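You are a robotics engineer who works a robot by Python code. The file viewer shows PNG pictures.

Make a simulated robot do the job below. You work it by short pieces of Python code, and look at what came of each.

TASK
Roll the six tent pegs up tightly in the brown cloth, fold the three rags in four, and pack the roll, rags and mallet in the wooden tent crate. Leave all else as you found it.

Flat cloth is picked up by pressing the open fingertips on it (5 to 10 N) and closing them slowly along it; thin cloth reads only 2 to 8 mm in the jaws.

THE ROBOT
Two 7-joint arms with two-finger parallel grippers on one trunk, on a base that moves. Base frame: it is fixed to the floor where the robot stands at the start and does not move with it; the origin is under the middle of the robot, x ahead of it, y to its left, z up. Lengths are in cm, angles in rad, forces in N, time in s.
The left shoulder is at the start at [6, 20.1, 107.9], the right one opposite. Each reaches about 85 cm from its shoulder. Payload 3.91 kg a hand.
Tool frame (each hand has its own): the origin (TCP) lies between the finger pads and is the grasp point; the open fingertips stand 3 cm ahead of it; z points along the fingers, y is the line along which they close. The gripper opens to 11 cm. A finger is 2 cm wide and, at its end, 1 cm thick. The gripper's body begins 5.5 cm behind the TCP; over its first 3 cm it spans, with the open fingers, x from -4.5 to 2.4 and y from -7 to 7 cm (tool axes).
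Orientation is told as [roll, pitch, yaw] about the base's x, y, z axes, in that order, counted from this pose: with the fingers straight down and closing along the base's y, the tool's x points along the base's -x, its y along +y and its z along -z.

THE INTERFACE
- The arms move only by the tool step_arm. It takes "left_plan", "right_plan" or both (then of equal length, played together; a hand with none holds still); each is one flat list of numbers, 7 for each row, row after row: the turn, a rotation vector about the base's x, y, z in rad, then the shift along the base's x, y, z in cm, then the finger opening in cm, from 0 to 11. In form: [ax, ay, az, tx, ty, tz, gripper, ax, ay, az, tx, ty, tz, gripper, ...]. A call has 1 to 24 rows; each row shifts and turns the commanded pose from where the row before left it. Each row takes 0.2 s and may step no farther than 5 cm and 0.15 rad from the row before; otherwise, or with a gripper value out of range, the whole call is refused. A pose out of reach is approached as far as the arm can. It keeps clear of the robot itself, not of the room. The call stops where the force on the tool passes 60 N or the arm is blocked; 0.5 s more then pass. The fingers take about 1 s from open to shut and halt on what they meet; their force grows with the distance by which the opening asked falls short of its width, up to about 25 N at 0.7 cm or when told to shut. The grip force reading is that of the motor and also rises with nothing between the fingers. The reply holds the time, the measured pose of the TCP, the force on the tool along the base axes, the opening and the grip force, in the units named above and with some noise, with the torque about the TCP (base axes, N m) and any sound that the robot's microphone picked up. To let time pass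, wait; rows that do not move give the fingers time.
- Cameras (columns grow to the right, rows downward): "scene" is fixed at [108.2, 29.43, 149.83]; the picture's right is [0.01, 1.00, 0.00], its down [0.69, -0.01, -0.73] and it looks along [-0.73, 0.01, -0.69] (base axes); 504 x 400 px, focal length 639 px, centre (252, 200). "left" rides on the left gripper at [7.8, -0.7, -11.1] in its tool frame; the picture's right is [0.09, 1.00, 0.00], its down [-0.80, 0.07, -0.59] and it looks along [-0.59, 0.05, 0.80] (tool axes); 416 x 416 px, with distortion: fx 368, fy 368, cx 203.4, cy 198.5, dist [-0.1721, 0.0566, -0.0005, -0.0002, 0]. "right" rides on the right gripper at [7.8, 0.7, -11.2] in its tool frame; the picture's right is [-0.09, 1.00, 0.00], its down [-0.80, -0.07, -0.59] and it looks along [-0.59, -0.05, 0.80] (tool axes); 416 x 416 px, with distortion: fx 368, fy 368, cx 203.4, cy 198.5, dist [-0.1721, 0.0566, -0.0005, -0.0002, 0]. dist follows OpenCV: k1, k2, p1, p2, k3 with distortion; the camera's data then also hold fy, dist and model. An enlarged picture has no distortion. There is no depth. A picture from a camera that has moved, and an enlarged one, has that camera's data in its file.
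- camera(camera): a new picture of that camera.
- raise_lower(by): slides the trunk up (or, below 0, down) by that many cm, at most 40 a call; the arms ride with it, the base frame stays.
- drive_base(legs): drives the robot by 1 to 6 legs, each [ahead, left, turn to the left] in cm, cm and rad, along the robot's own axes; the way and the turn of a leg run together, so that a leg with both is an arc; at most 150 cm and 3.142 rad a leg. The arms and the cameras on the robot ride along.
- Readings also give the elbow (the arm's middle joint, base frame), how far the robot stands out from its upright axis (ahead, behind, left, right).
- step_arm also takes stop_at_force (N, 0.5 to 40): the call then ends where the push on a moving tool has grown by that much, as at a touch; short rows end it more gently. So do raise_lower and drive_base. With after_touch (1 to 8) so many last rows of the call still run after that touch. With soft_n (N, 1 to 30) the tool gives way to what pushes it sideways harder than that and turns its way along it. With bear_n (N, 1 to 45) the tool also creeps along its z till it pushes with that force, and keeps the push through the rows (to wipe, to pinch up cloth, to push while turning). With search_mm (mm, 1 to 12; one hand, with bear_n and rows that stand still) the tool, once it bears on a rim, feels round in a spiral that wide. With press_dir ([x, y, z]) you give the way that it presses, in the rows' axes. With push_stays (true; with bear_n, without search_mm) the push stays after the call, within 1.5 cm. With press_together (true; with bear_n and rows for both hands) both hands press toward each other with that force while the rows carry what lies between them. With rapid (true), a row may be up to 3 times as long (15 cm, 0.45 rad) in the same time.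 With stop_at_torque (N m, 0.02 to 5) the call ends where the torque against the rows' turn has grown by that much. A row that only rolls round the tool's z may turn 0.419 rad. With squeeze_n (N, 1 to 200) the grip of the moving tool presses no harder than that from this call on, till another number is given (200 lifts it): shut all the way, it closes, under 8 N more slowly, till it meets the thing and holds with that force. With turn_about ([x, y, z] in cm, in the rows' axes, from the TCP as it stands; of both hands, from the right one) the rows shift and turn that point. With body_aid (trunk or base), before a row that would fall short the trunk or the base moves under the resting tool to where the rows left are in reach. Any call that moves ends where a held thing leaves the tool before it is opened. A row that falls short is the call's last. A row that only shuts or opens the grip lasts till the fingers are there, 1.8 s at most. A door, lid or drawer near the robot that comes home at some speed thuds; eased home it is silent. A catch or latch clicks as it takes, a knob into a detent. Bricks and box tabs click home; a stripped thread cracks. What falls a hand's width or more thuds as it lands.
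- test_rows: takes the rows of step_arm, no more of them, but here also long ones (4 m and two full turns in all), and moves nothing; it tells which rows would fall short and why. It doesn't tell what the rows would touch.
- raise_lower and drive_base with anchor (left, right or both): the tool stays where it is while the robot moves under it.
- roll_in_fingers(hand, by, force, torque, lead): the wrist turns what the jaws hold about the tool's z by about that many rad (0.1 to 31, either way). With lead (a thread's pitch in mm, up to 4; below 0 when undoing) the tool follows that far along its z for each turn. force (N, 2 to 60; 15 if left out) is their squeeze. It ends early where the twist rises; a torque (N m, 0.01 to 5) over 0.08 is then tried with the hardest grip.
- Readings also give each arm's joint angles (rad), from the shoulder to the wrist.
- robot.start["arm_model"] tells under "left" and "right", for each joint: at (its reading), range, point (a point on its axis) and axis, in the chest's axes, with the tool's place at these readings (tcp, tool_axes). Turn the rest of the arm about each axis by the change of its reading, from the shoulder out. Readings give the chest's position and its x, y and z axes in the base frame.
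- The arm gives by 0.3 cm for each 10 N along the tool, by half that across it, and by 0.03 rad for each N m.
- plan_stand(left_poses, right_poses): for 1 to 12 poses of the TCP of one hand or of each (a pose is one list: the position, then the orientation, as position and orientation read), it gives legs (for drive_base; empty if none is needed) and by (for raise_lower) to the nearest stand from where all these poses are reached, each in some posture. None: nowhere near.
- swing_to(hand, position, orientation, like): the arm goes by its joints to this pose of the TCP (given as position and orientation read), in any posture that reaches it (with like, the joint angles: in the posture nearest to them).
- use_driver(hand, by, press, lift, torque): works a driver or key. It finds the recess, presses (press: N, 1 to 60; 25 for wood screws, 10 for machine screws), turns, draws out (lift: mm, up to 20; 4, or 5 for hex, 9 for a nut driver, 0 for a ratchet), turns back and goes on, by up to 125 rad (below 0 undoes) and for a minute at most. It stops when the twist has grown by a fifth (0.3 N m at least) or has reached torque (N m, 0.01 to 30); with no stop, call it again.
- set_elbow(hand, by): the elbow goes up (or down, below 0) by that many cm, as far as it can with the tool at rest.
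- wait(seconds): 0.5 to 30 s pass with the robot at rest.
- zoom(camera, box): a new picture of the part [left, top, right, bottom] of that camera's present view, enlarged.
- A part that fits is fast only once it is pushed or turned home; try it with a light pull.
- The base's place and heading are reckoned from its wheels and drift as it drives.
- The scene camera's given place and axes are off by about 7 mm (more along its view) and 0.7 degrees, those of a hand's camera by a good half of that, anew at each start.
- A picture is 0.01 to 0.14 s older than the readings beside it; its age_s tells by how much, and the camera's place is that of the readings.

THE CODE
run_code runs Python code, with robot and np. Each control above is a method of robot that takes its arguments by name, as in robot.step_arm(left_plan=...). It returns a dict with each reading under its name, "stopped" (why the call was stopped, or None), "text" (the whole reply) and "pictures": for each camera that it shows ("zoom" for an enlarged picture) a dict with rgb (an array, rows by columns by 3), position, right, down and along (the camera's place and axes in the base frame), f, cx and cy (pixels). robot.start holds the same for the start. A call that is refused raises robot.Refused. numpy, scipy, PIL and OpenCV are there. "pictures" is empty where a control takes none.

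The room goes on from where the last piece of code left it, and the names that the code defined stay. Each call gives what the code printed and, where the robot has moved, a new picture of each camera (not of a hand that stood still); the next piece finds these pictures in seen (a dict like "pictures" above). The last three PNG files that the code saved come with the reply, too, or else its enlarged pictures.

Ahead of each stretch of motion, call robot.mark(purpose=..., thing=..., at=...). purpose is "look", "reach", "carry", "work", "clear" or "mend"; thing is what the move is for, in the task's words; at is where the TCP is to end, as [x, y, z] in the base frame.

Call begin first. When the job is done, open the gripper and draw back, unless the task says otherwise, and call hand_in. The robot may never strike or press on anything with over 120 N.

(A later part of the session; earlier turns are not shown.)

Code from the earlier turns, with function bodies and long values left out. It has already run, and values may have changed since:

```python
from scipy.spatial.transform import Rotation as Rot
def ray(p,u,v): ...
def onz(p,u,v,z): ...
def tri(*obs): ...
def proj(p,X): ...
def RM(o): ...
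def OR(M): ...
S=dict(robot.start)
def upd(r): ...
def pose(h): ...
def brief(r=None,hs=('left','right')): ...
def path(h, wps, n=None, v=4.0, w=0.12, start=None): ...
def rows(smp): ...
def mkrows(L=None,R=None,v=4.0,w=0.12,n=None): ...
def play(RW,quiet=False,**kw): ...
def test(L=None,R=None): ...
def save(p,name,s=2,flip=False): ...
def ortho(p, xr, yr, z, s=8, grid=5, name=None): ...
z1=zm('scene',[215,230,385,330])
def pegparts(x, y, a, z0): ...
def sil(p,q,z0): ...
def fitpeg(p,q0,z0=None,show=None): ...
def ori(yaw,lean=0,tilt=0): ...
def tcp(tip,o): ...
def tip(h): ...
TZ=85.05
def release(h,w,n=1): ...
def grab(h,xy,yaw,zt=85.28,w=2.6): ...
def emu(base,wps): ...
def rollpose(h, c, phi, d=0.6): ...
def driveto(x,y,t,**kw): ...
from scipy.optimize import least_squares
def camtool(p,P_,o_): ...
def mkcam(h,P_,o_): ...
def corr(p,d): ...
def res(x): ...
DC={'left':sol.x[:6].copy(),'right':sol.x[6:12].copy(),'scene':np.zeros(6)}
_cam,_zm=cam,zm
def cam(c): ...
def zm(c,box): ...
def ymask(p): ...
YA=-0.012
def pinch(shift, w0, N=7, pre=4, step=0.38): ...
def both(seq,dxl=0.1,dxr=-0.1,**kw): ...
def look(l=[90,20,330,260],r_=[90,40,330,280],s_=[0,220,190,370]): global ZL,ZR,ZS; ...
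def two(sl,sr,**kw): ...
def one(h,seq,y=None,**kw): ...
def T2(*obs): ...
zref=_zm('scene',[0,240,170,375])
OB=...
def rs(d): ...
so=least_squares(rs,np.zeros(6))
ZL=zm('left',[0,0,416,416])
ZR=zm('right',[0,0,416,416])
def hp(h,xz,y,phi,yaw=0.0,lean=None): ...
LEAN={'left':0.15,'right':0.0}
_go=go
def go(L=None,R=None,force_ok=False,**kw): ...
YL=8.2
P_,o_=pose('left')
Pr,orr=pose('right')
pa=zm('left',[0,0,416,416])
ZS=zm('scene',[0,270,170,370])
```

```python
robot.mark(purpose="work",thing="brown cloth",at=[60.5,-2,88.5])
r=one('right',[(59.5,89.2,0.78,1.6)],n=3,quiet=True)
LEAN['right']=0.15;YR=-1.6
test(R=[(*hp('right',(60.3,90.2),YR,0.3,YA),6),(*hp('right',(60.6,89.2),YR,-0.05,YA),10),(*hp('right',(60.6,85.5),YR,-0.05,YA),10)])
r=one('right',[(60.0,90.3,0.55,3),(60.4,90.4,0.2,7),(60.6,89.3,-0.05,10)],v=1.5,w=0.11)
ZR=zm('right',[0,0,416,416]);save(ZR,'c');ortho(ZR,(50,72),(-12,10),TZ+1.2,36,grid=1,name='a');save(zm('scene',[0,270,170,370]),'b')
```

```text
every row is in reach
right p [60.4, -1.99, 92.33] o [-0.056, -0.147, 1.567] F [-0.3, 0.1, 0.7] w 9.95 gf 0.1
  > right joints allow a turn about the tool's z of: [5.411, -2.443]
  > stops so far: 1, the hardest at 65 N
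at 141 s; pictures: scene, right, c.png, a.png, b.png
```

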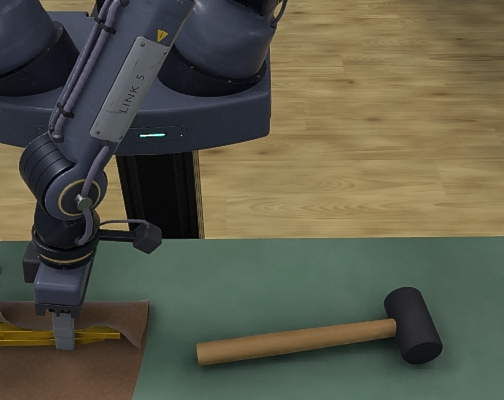

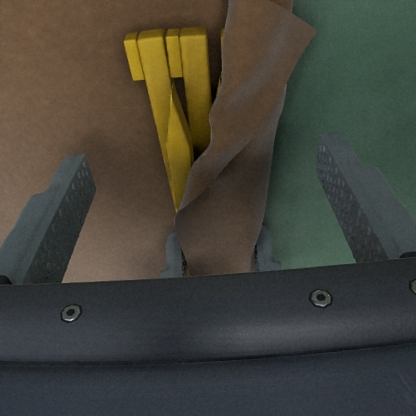

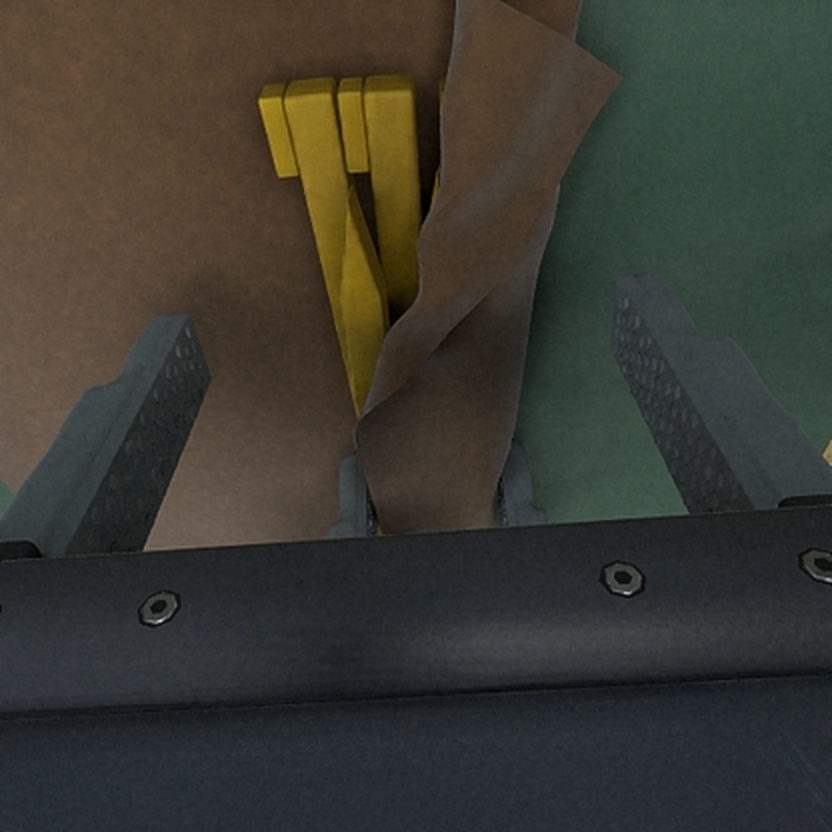

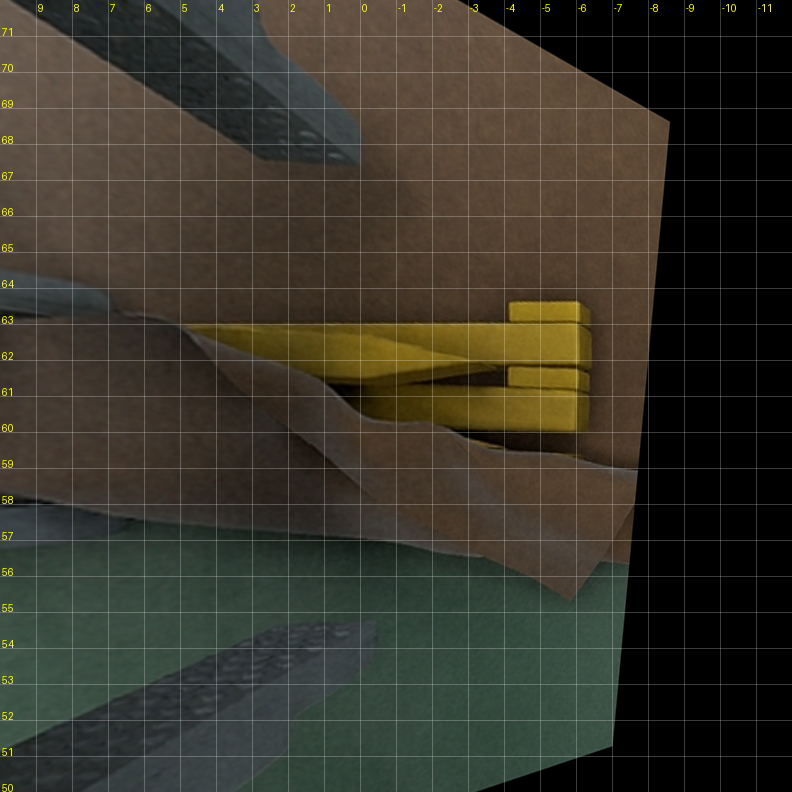

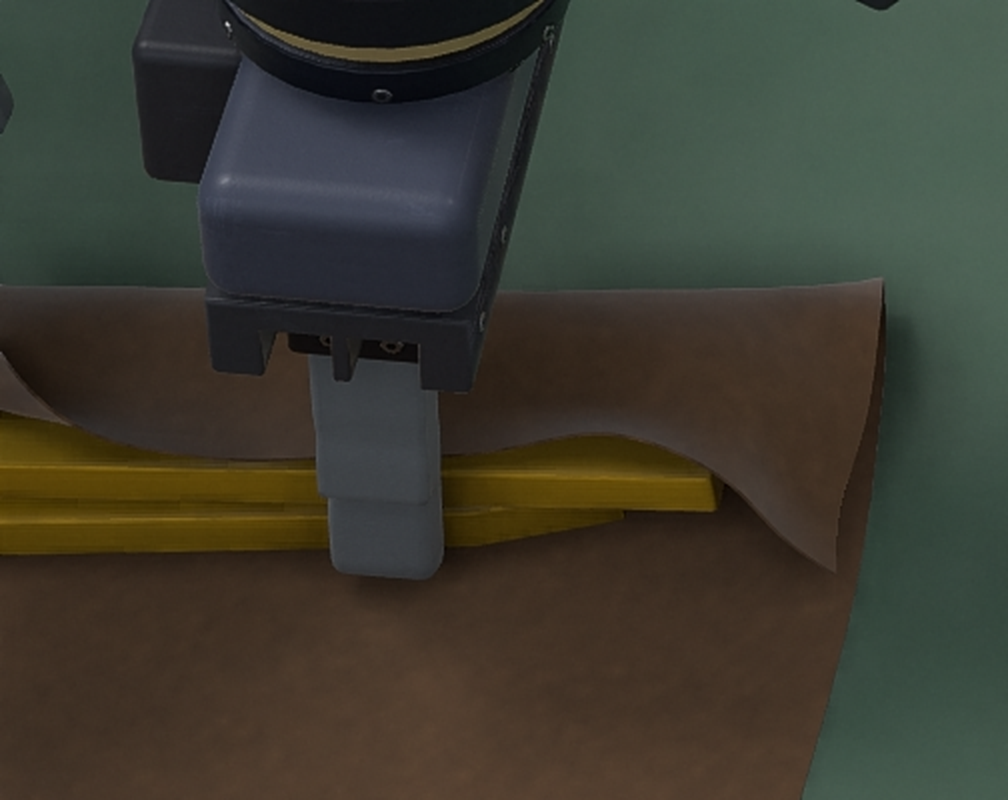

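```python
def nf(h,x,y,z,ph,w,far=False):
    s_=-1 if far else 1
    return (*hp(h,(x+s_*w/2*np.cos(ph),z-s_*w/2*np.sin(ph)),y,ph,YA),w)
robot.mark(purpose="mend",thing="brown cloth",at=[68,-6,91])
r=go(R=[nf('right',54.3,-4.3,88.6,-0.15,10),nf('right',54.4,-4.6,86.6,-0.2,10)],v=1.2,quiet=True)
r=go(R=[nf('right',57.0,-4.6,86.7,-0.2,10),nf('right',57.6,-4.6,87.75,-0.2,10),nf('right',60.5,-5,87.75,-0.2,10)],v=0.7,stop_at_force=4)
save(zm('right',[0,0,416,416]),'a')
if not r['stopped']:
    r=go(R=[nf('right',64.2,-5.6,87.5,-0.2,10)],v=0.7,stop_at_force=4)
ZR=zm('right',[0,0,416,416]);save(ZR,'c');save(zm('scene',[0,270,170,370]),'b')
```

```text
right p [64.82, -5.36, 91.68] o [-0.199, -0.148, 1.587] F [-0.5, 0.4, 0.4] w 9.95 gf 0.0
  > right joints allow a turn about the tool's z of: [5.585, -2.443]
  > stops so far: 1, the hardest at 65 N
right p [68.45, -6.09, 91.41] o [-0.204, -0.147, 1.59] F [-0.4, -0.1, 0.2] w 9.95 gf 0.0
  > right joints allow a turn about the tool's z of: [5.411, -2.269]
  > stops so far: 1, the hardest at 65 N
at 148 s; pictures: scene, right, a.png, c.png, b.png
```

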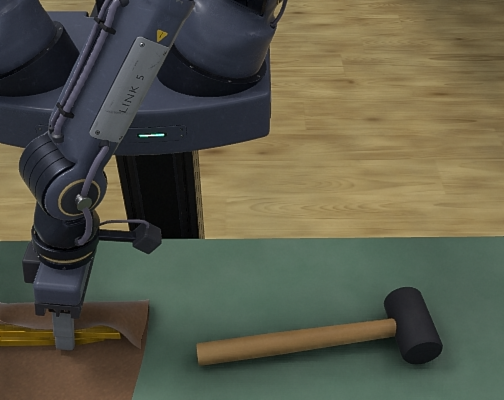

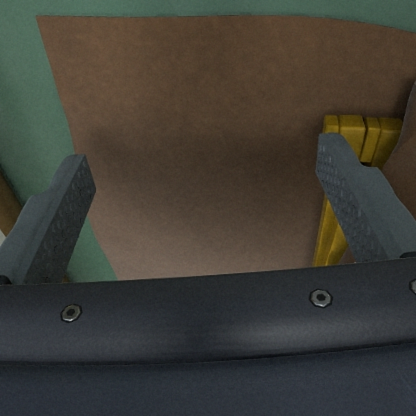

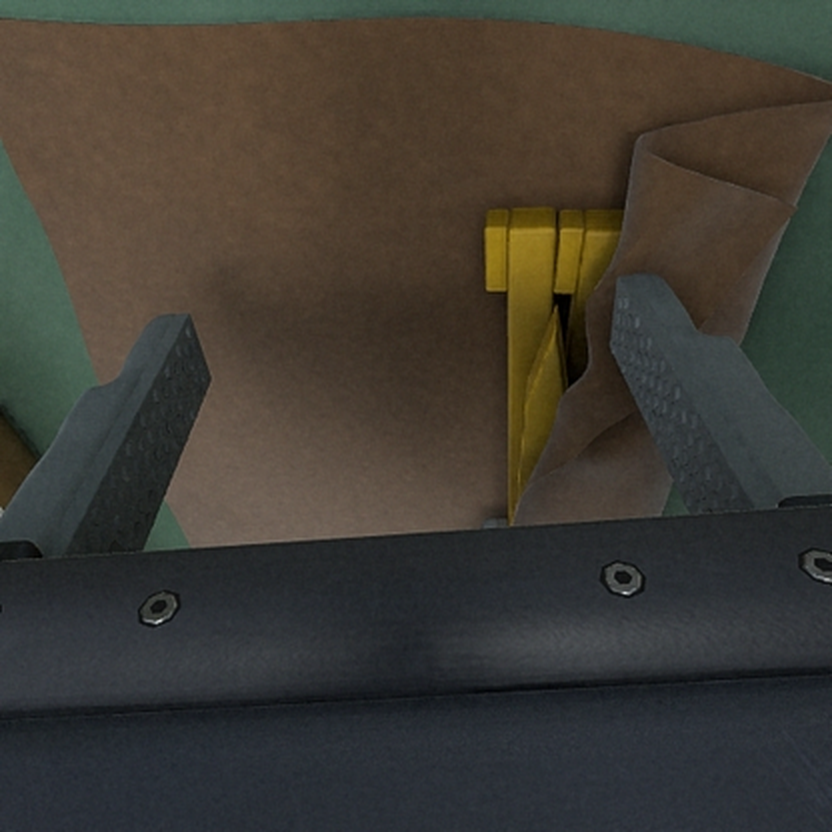

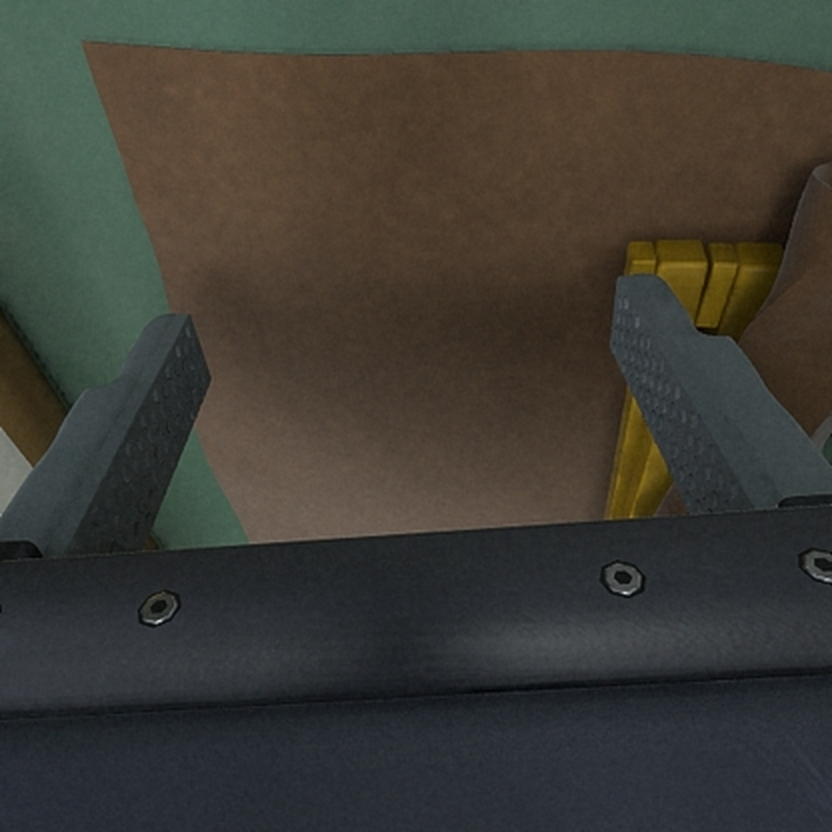

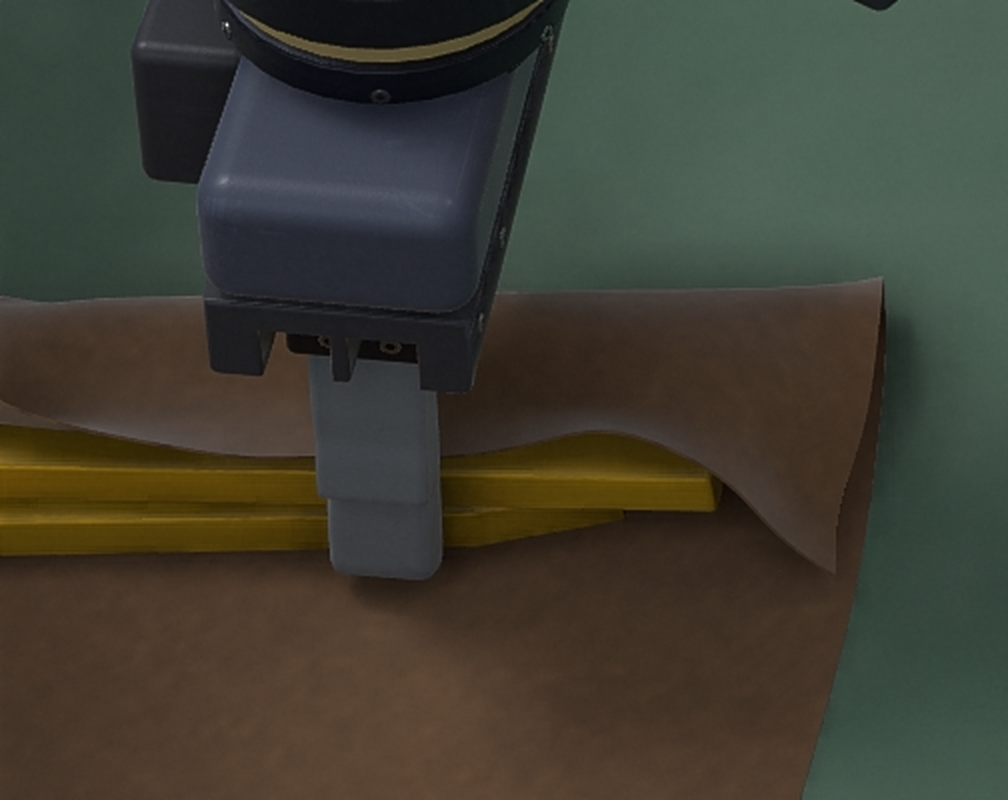

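```python
LOG=[]
_zm2,_cam2=zm,cam
def zm(c,box):
    p_=_zm2(c,box);LOG.append((c,S['time'],p_));return p_
def cam(c):
    p_=_cam2(c);LOG.append((c,S['time'],p_));return p_
Z0=ZR
r=go(R=[nf('right',62,-5.6,88.4,-0.12,9),nf('right',58.2,-5.6,88.3,0,6)],v=1.5)
ZR=zm('right',[0,0,416,416]);save(ZR,'c');ortho(ZR,(52,66),(-12,4),86.5,50,grid=1,name='a');ortho(Z0,(52,66),(-12,4),86.5,50,grid=1,name='b')
```

```text
right p [61.15, -5.97, 91.28] o [0.0, -0.147, 1.559] F [-0.2, 0.1, 0.4] w 5.97 gf 0.0
  > right joints allow a turn about the tool's z of: [5.411, -2.269]
  > stops so far: 1, the hardest at 65 N
at 149 s; pictures: scene, right, c.png, a.png, b.png
```

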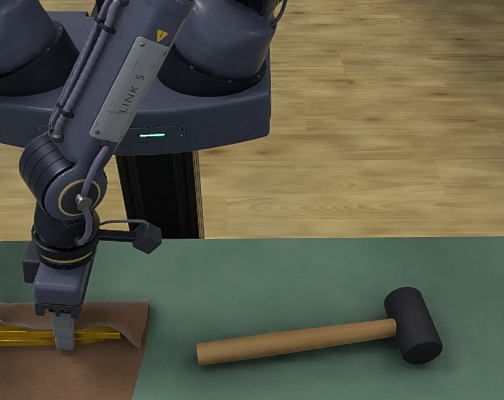

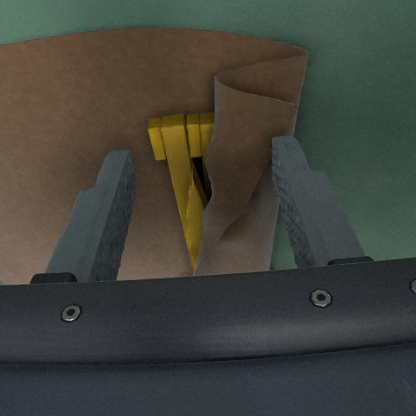

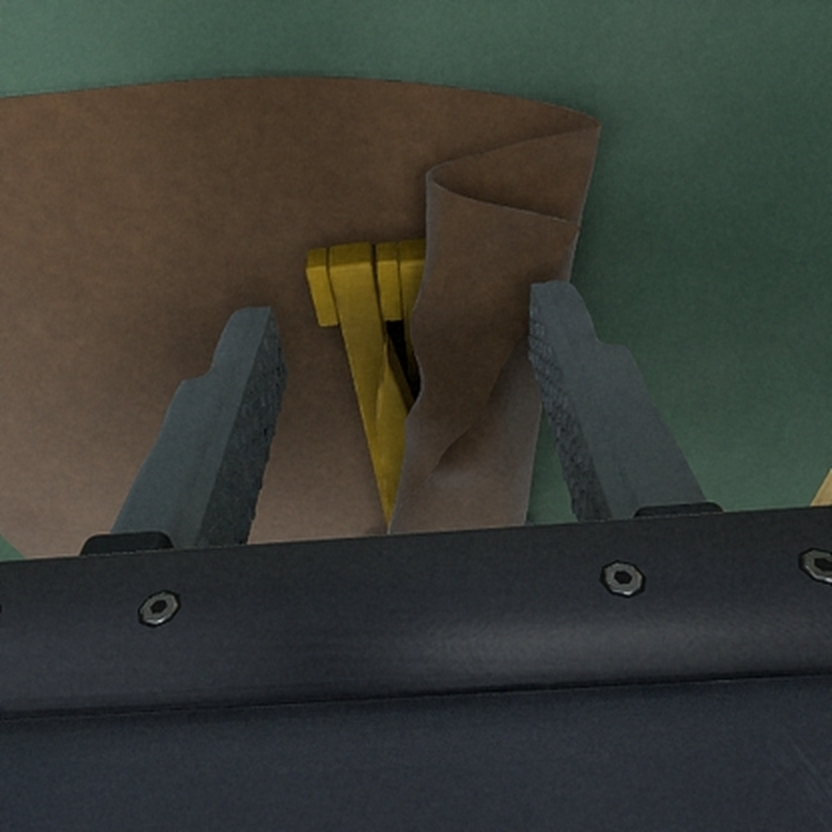

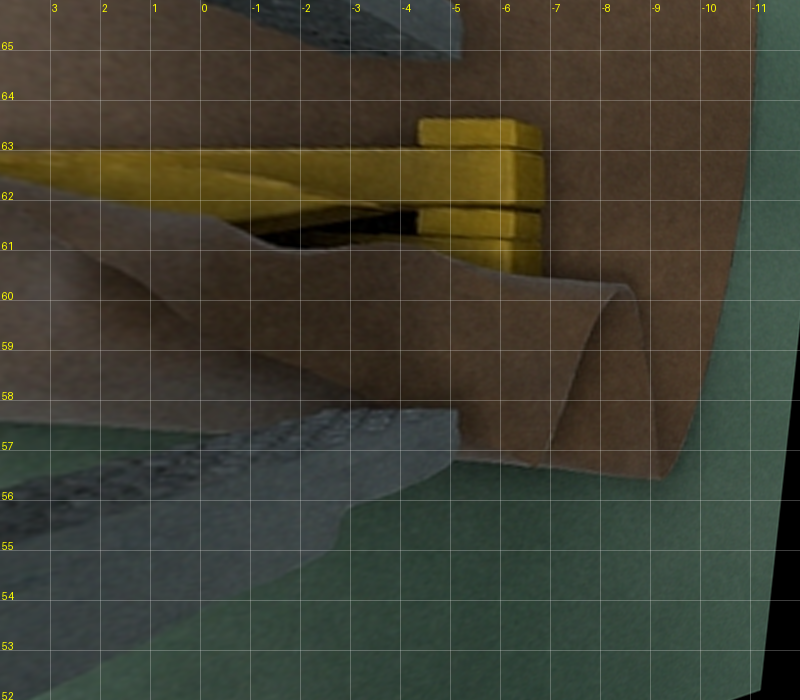

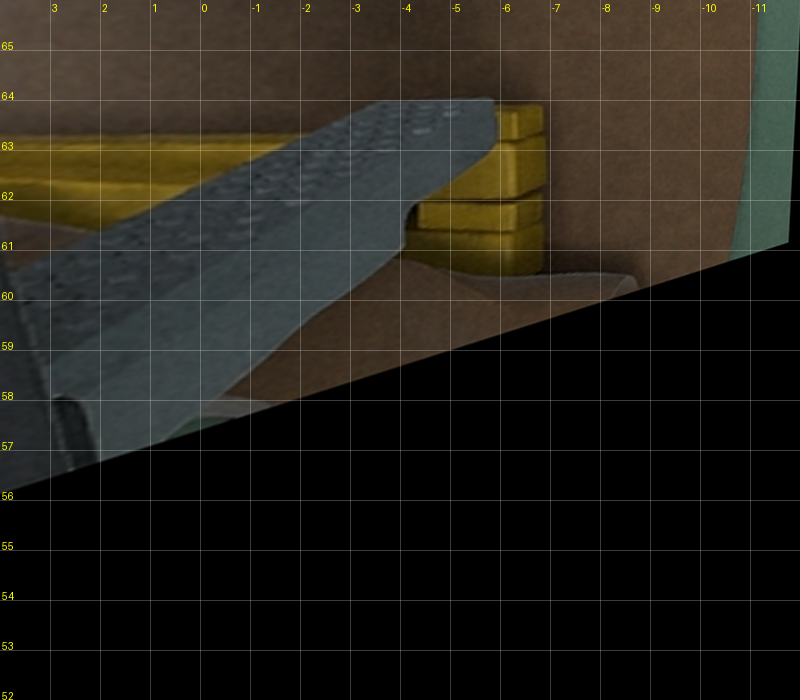

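```python
LEAN['right']=0.03
r=go(R=[nf('right',55.9,-5.65,87.9,-0.05,6),nf('right',55.8,-5.65,86.42,-0.08,6)],v=0.9,quiet=True)
r=go(R=[nf('right',60.8,-5.7,86.42,-0.08,6)],v=0.6,stop_at_force=5)
save(zm('right',[0,0,416,416]),'a')
if not r['stopped']:
    r=go(R=[nf('right',64.6,-5.9,86.42,-0.08,6)],v=0.6,stop_at_force=5)
ZR=zm('right',[0,0,416,416]);save(ZR,'c');save(zm('scene',[0,270,170,370]),'b')
```

```text
right p [63.62, -5.76, 89.68] o [-0.075, -0.031, 1.562] F [-1.9, -0.1, 0.9] w 6.0 gf 0.7
  > right joints allow a turn about the tool's z of: [5.411, -2.443]
  > stops so far: 1, the hardest at 65 N
right p [67.33, -5.95, 89.67] o [-0.08, -0.031, 1.564] F [-0.9, 0.1, 2.4] w 5.97 gf 0.0
  > right joints allow a turn about the tool's z of: [5.236, -2.269]
  > stops so far: 1, the hardest at 65 N
at 156 s; pictures: scene, right, a.png, c.png, b.png
```

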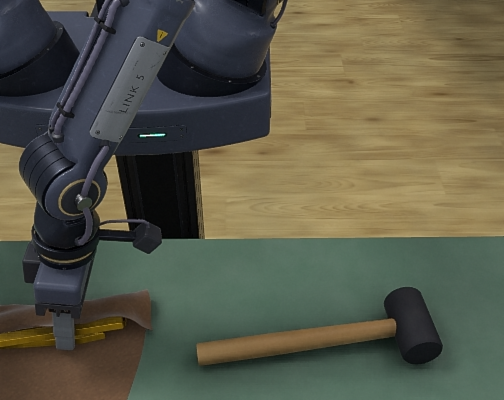

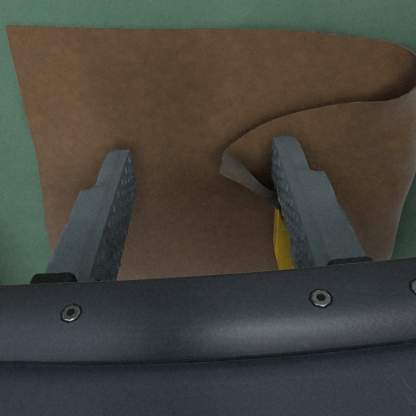

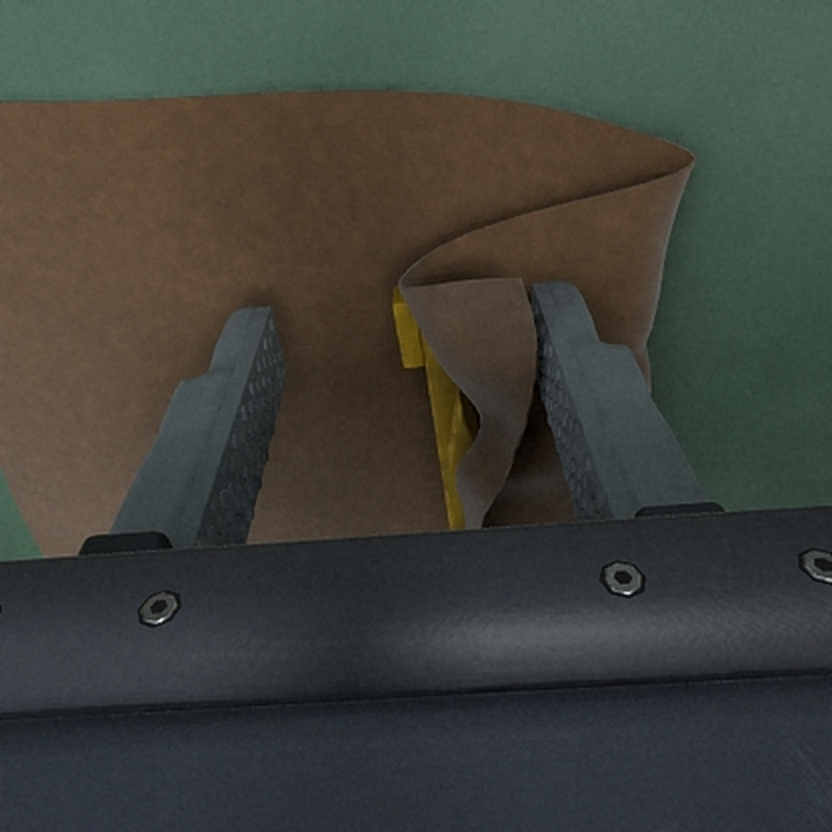

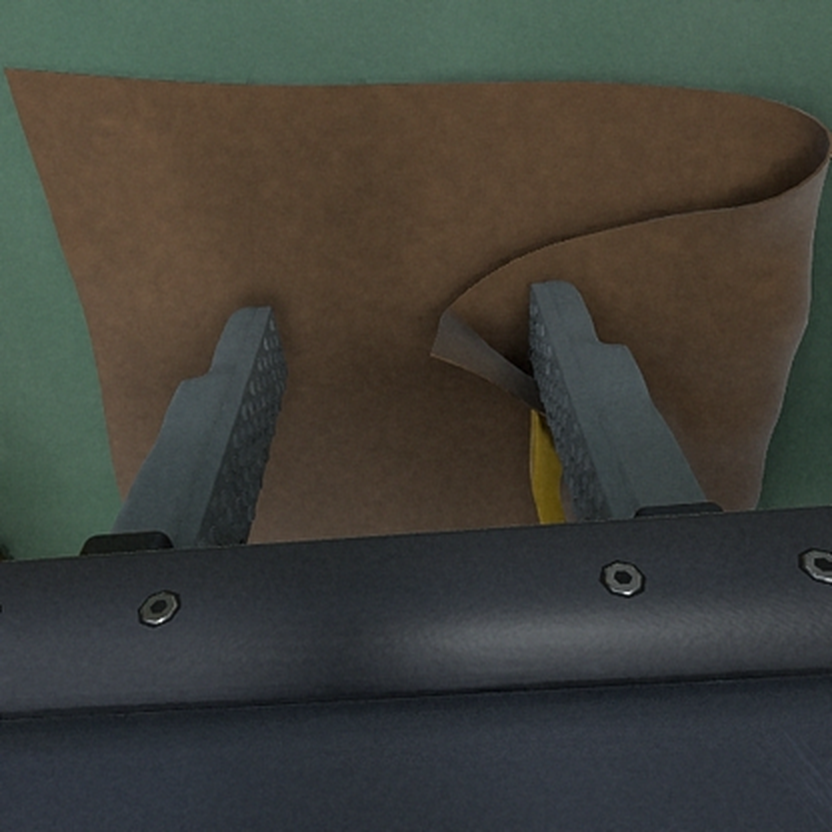

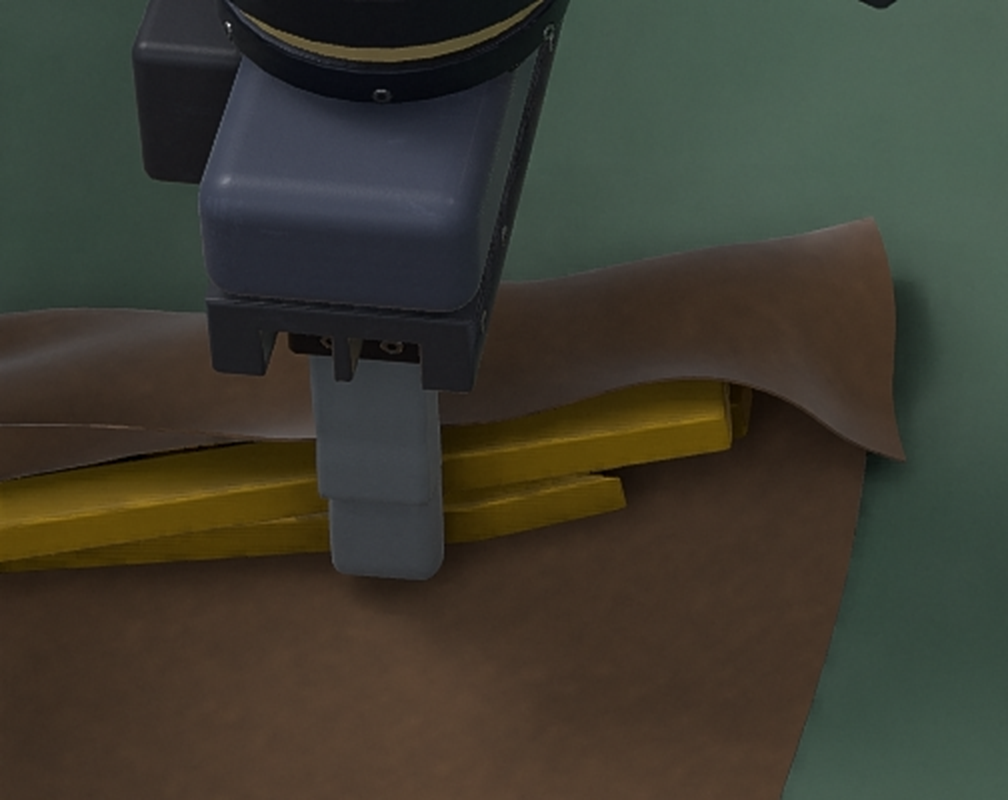

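```python
LEAN['right']=0.15
robot.mark(purpose="work",thing="brown cloth",at=[61.5,-2,88.5])
r=go(R=[nf('right',64.3,-5.7,88.6,-0.08,6),(*hp('right',(64,89.5),-3,-0.05,YA),8),(*hp('right',(61.8,89.0),YR,-0.05,YA),9.5)],v=1.4)
brief()
ZR=zm('right',[0,0,416,416]);save(ZR,'c');ortho(ZR,(50,72),(-12,10),TZ+1.2,36,grid=1,name='a');ZS=zm('scene',[0,270,170,370]);ortho(ZS,(50,72),(-2,22),TZ+1.2,36,grid=1,name='b')
```

```text
right p [61.68, -2.08, 91.96] o [-0.056, -0.145, 1.562] F [0.1, 0.3, 0.5] w 9.45 gf 0.0
  > right joints allow a turn about the tool's z of: [5.411, -2.443]
  > stops so far: 1, the hardest at 65 N
left p [60.44, 8.63, 88.39] o [0.056, -0.152, -1.585] F [1.1, -0.1, 1.3] w 4.78 gf 11.6
right p [61.68, -2.08, 91.96] o [-0.056, -0.145, 1.562] F [0.1, 0.3, 0.5] w 9.45 gf 0.0
at 159 s; pictures: scene, right, c.png, a.png, b.png
```

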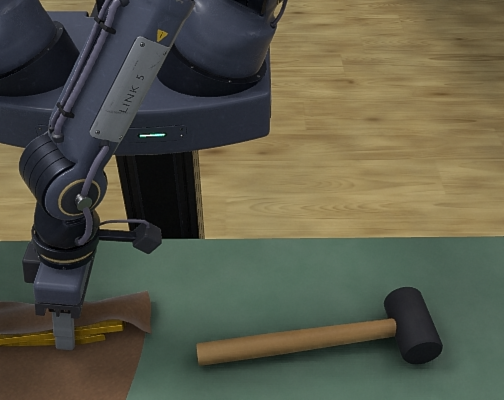

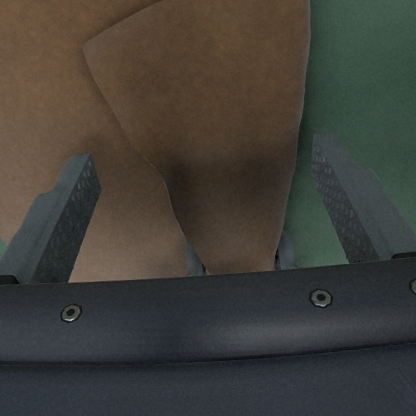

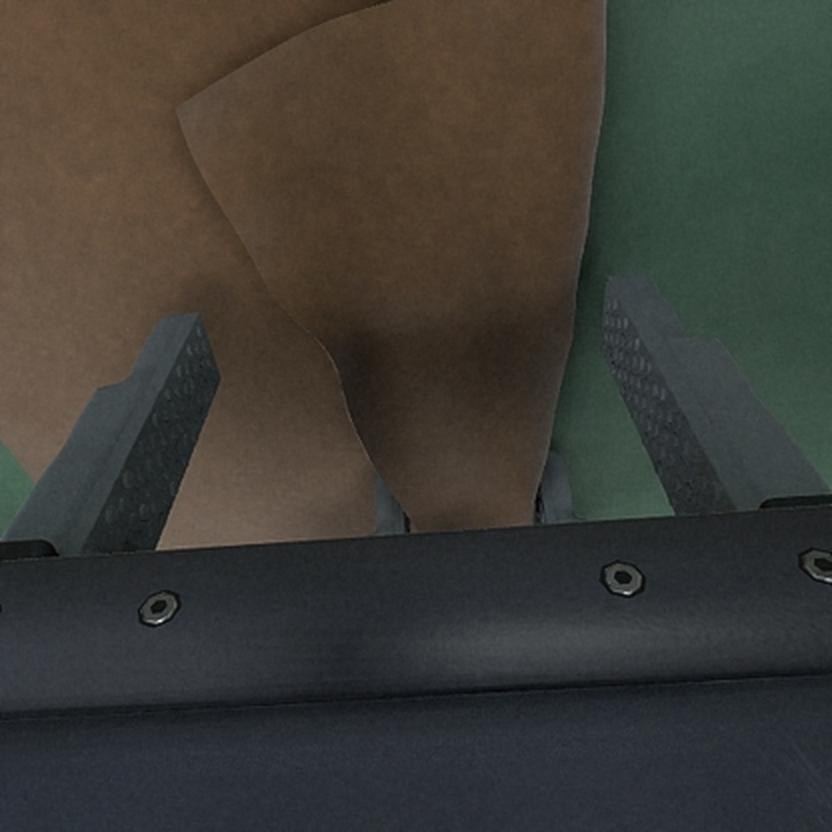

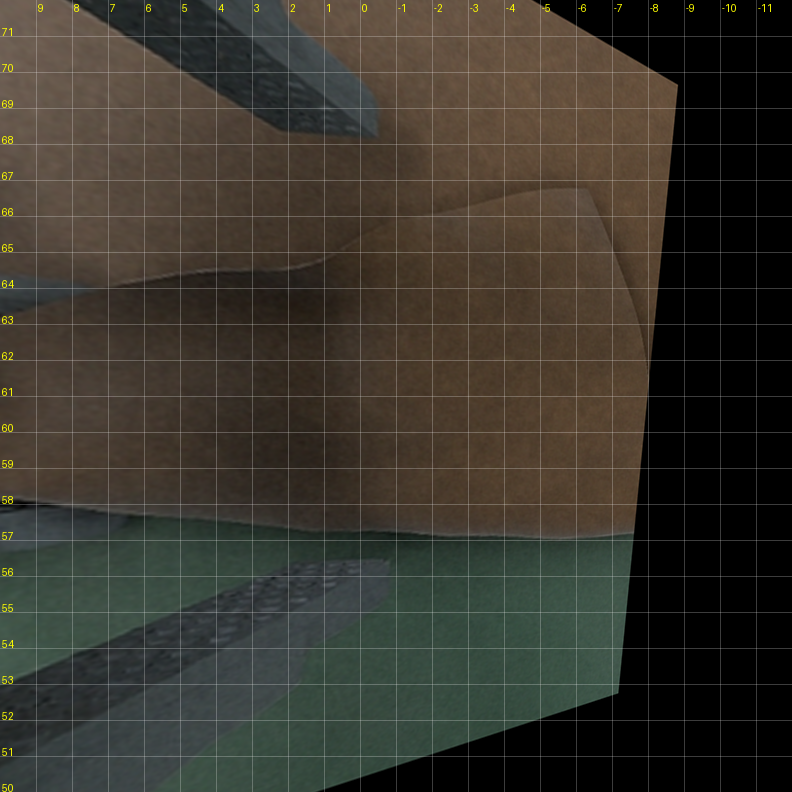

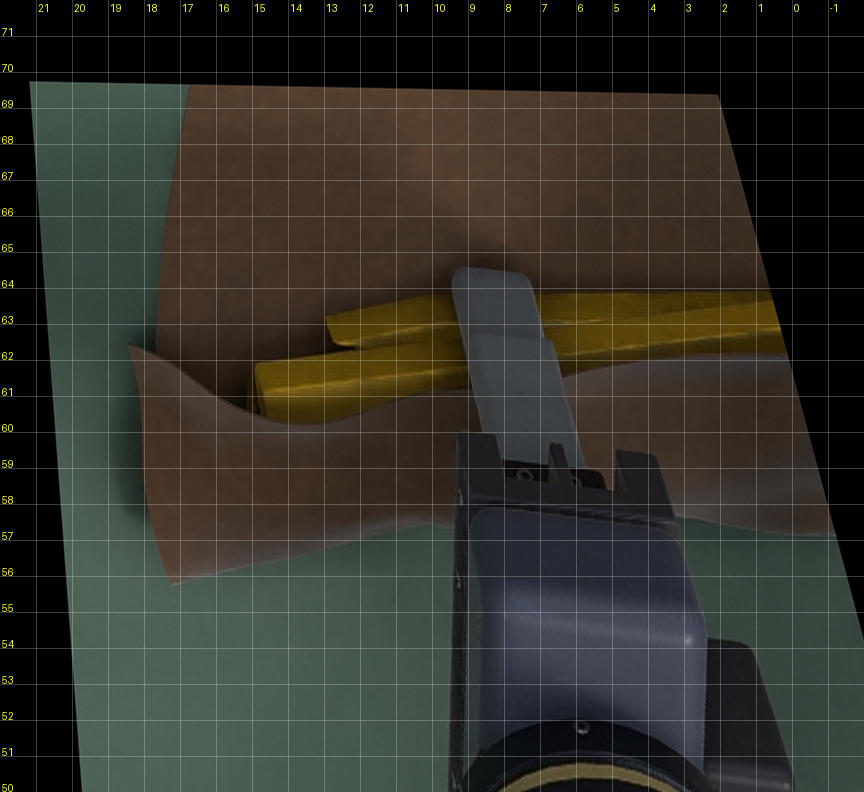

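```python
t_=S['time']
r=one('right',[(61.55,87.8,-0.05,10),(61.55,85.55,-0.05,10)],v=0.5,stop_at_force=4)
print(tip('right'),S['time']-t_);t_=S['time']
if tip('right')[2]<85.8:
    r=one('right',[(60.6,85.45,-0.05,3.2)],n=4,squeeze_n=12)
print(S['time']-t_);brief()
look([0,0,416,416],[0,0,416,416],[0,270,170,370])
```

```text
right p [61.36, -2.03, 88.52] o [-0.051, -0.152, 1.566] F [-0.2, 0.4, 0.2] w 9.86 gf 0.1
  > right joints allow a turn about the tool's z of: [5.411, -2.443]
  > stops so far: 1, the hardest at 65 N
[61.515 -1.577 85.558] 2.6999999999999886
right p [60.46, -2.0, 88.4] o [-0.047, -0.152, 1.567] F [-0.2, 0.2, 0.4] w 7.83 gf 0.4
  > right joints allow a turn about the tool's z of: [5.411, -2.443]
  > stops so far: 1, the hardest at 65 N
1.4000000000000057
left p [60.44, 8.63, 88.38] o [0.056, -0.152, -1.585] F [1.0, -0.2, 0.6] w 4.78 gf 11.3
right p [60.46, -2.0, 88.4] o [-0.047, -0.152, 1.567] F [-0.2, 0.2, 0.4] w 7.83 gf 0.4
at 162 s; pictures: scene, right, a.png, c.png, b.png
```

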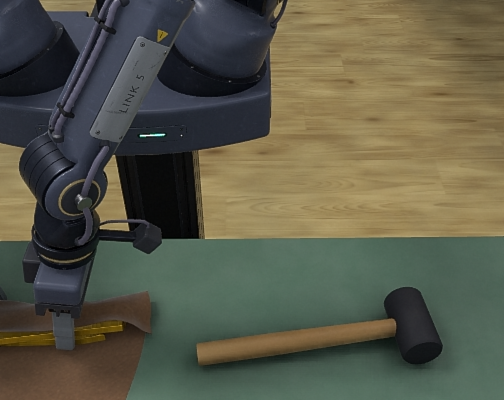

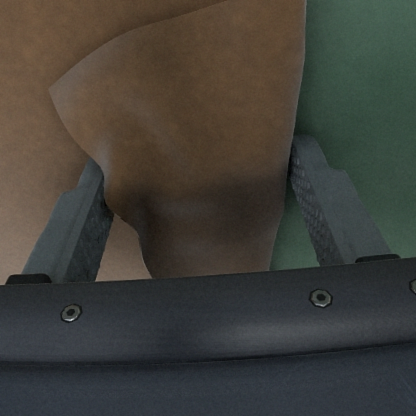

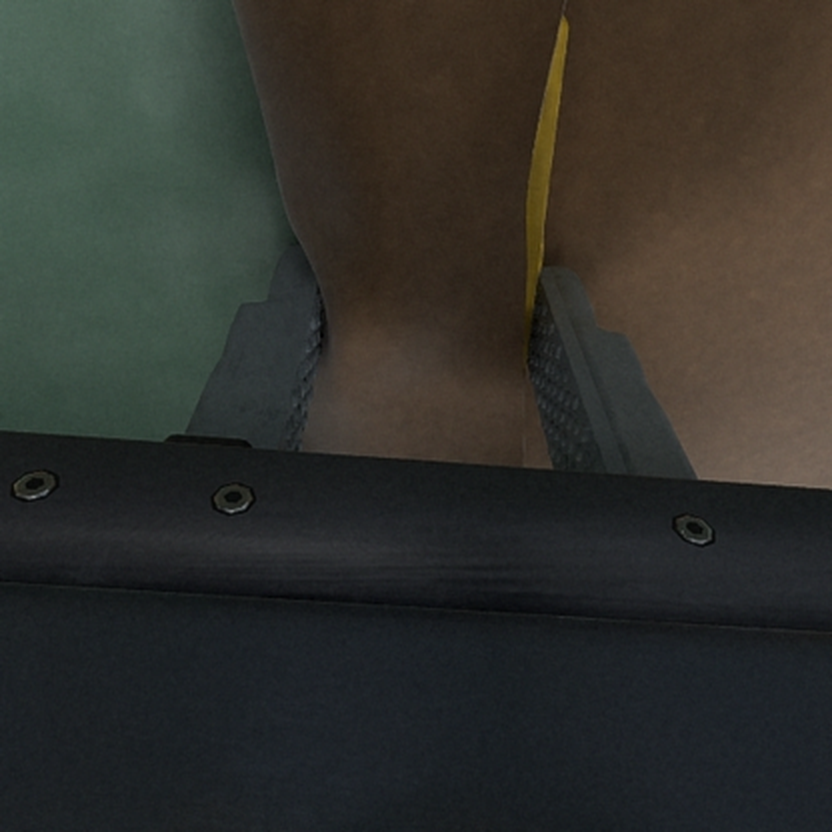

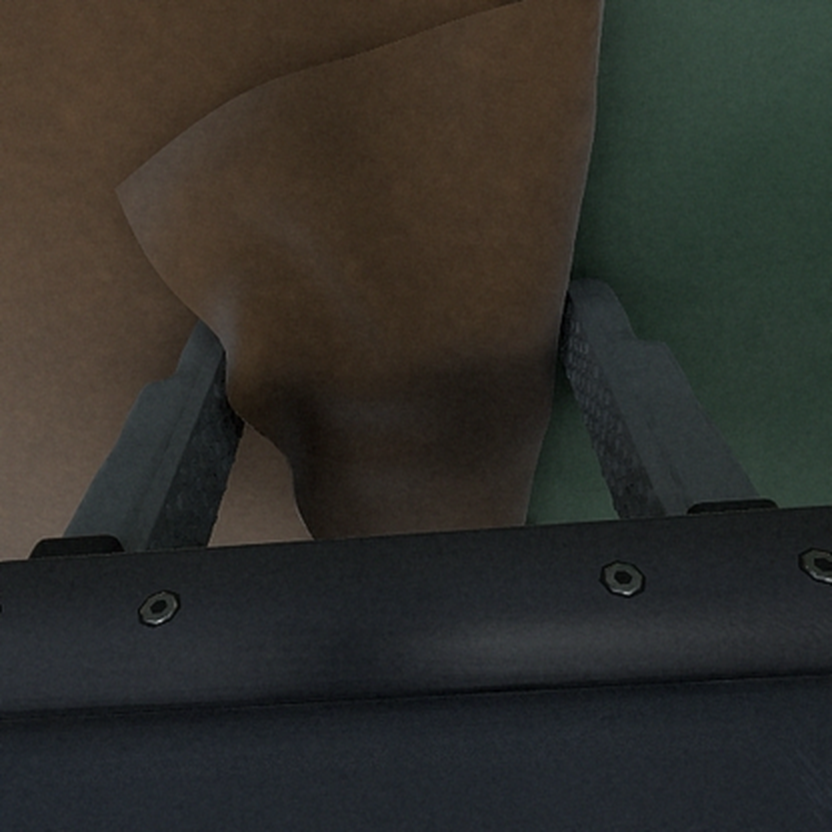

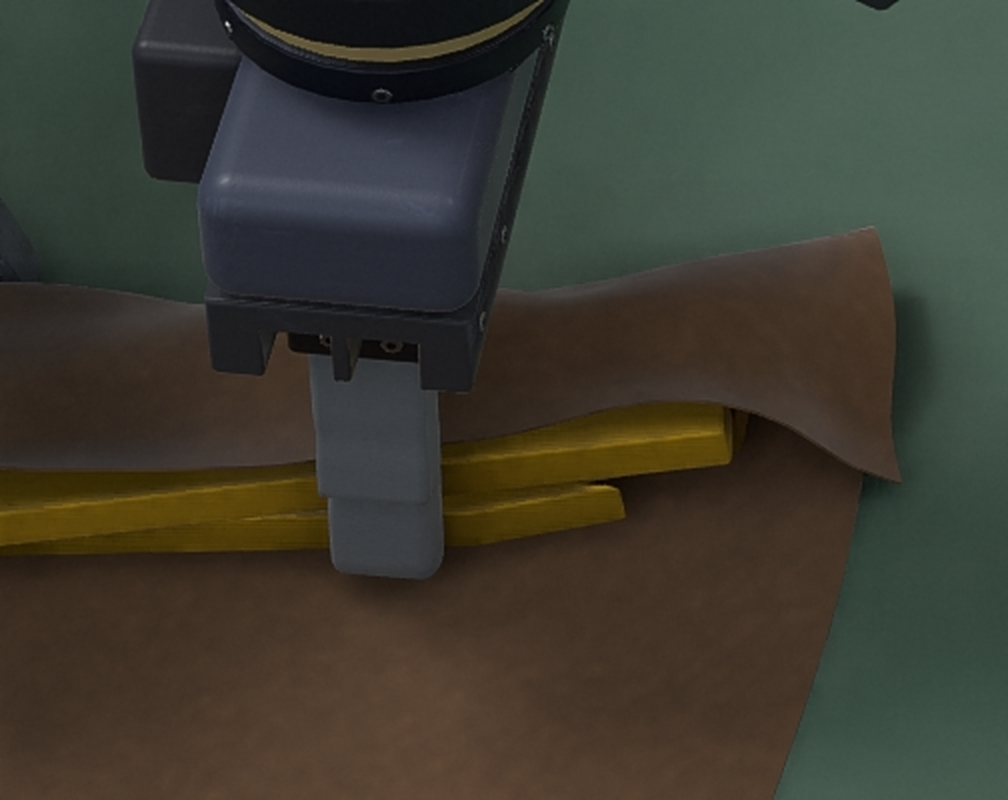

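```python
t_=S['time']
r=play({'right':[[0,0,0,0,0,0,0]]},squeeze_n=12)
print(S['time']-t_);brief()
look([0,0,416,416],[0,0,416,416],[0,270,170,370])
```

```text
right p [60.45, -2.0, 88.36] o [-0.052, -0.152, 1.571] F [-2.9, 1.7, 1.5] w 5.28 gf 11.9
  > right joints allow a turn about the tool's z of: [5.411, -2.443]
  > stops so far: 1, the hardest at 65 N
1.9000000000000057
left p [60.47, 8.63, 88.38] o [0.059, -0.152, -1.581] F [2.8, -1.2, 0.4] w 4.76 gf 11.0
right p [60.45, -2.0, 88.36] o [-0.052, -0.152, 1.571] F [-2.9, 1.7, 1.5] w 5.28 gf 11.9
at 164 s; pictures: scene, right, a.png, c.png, b.png
```

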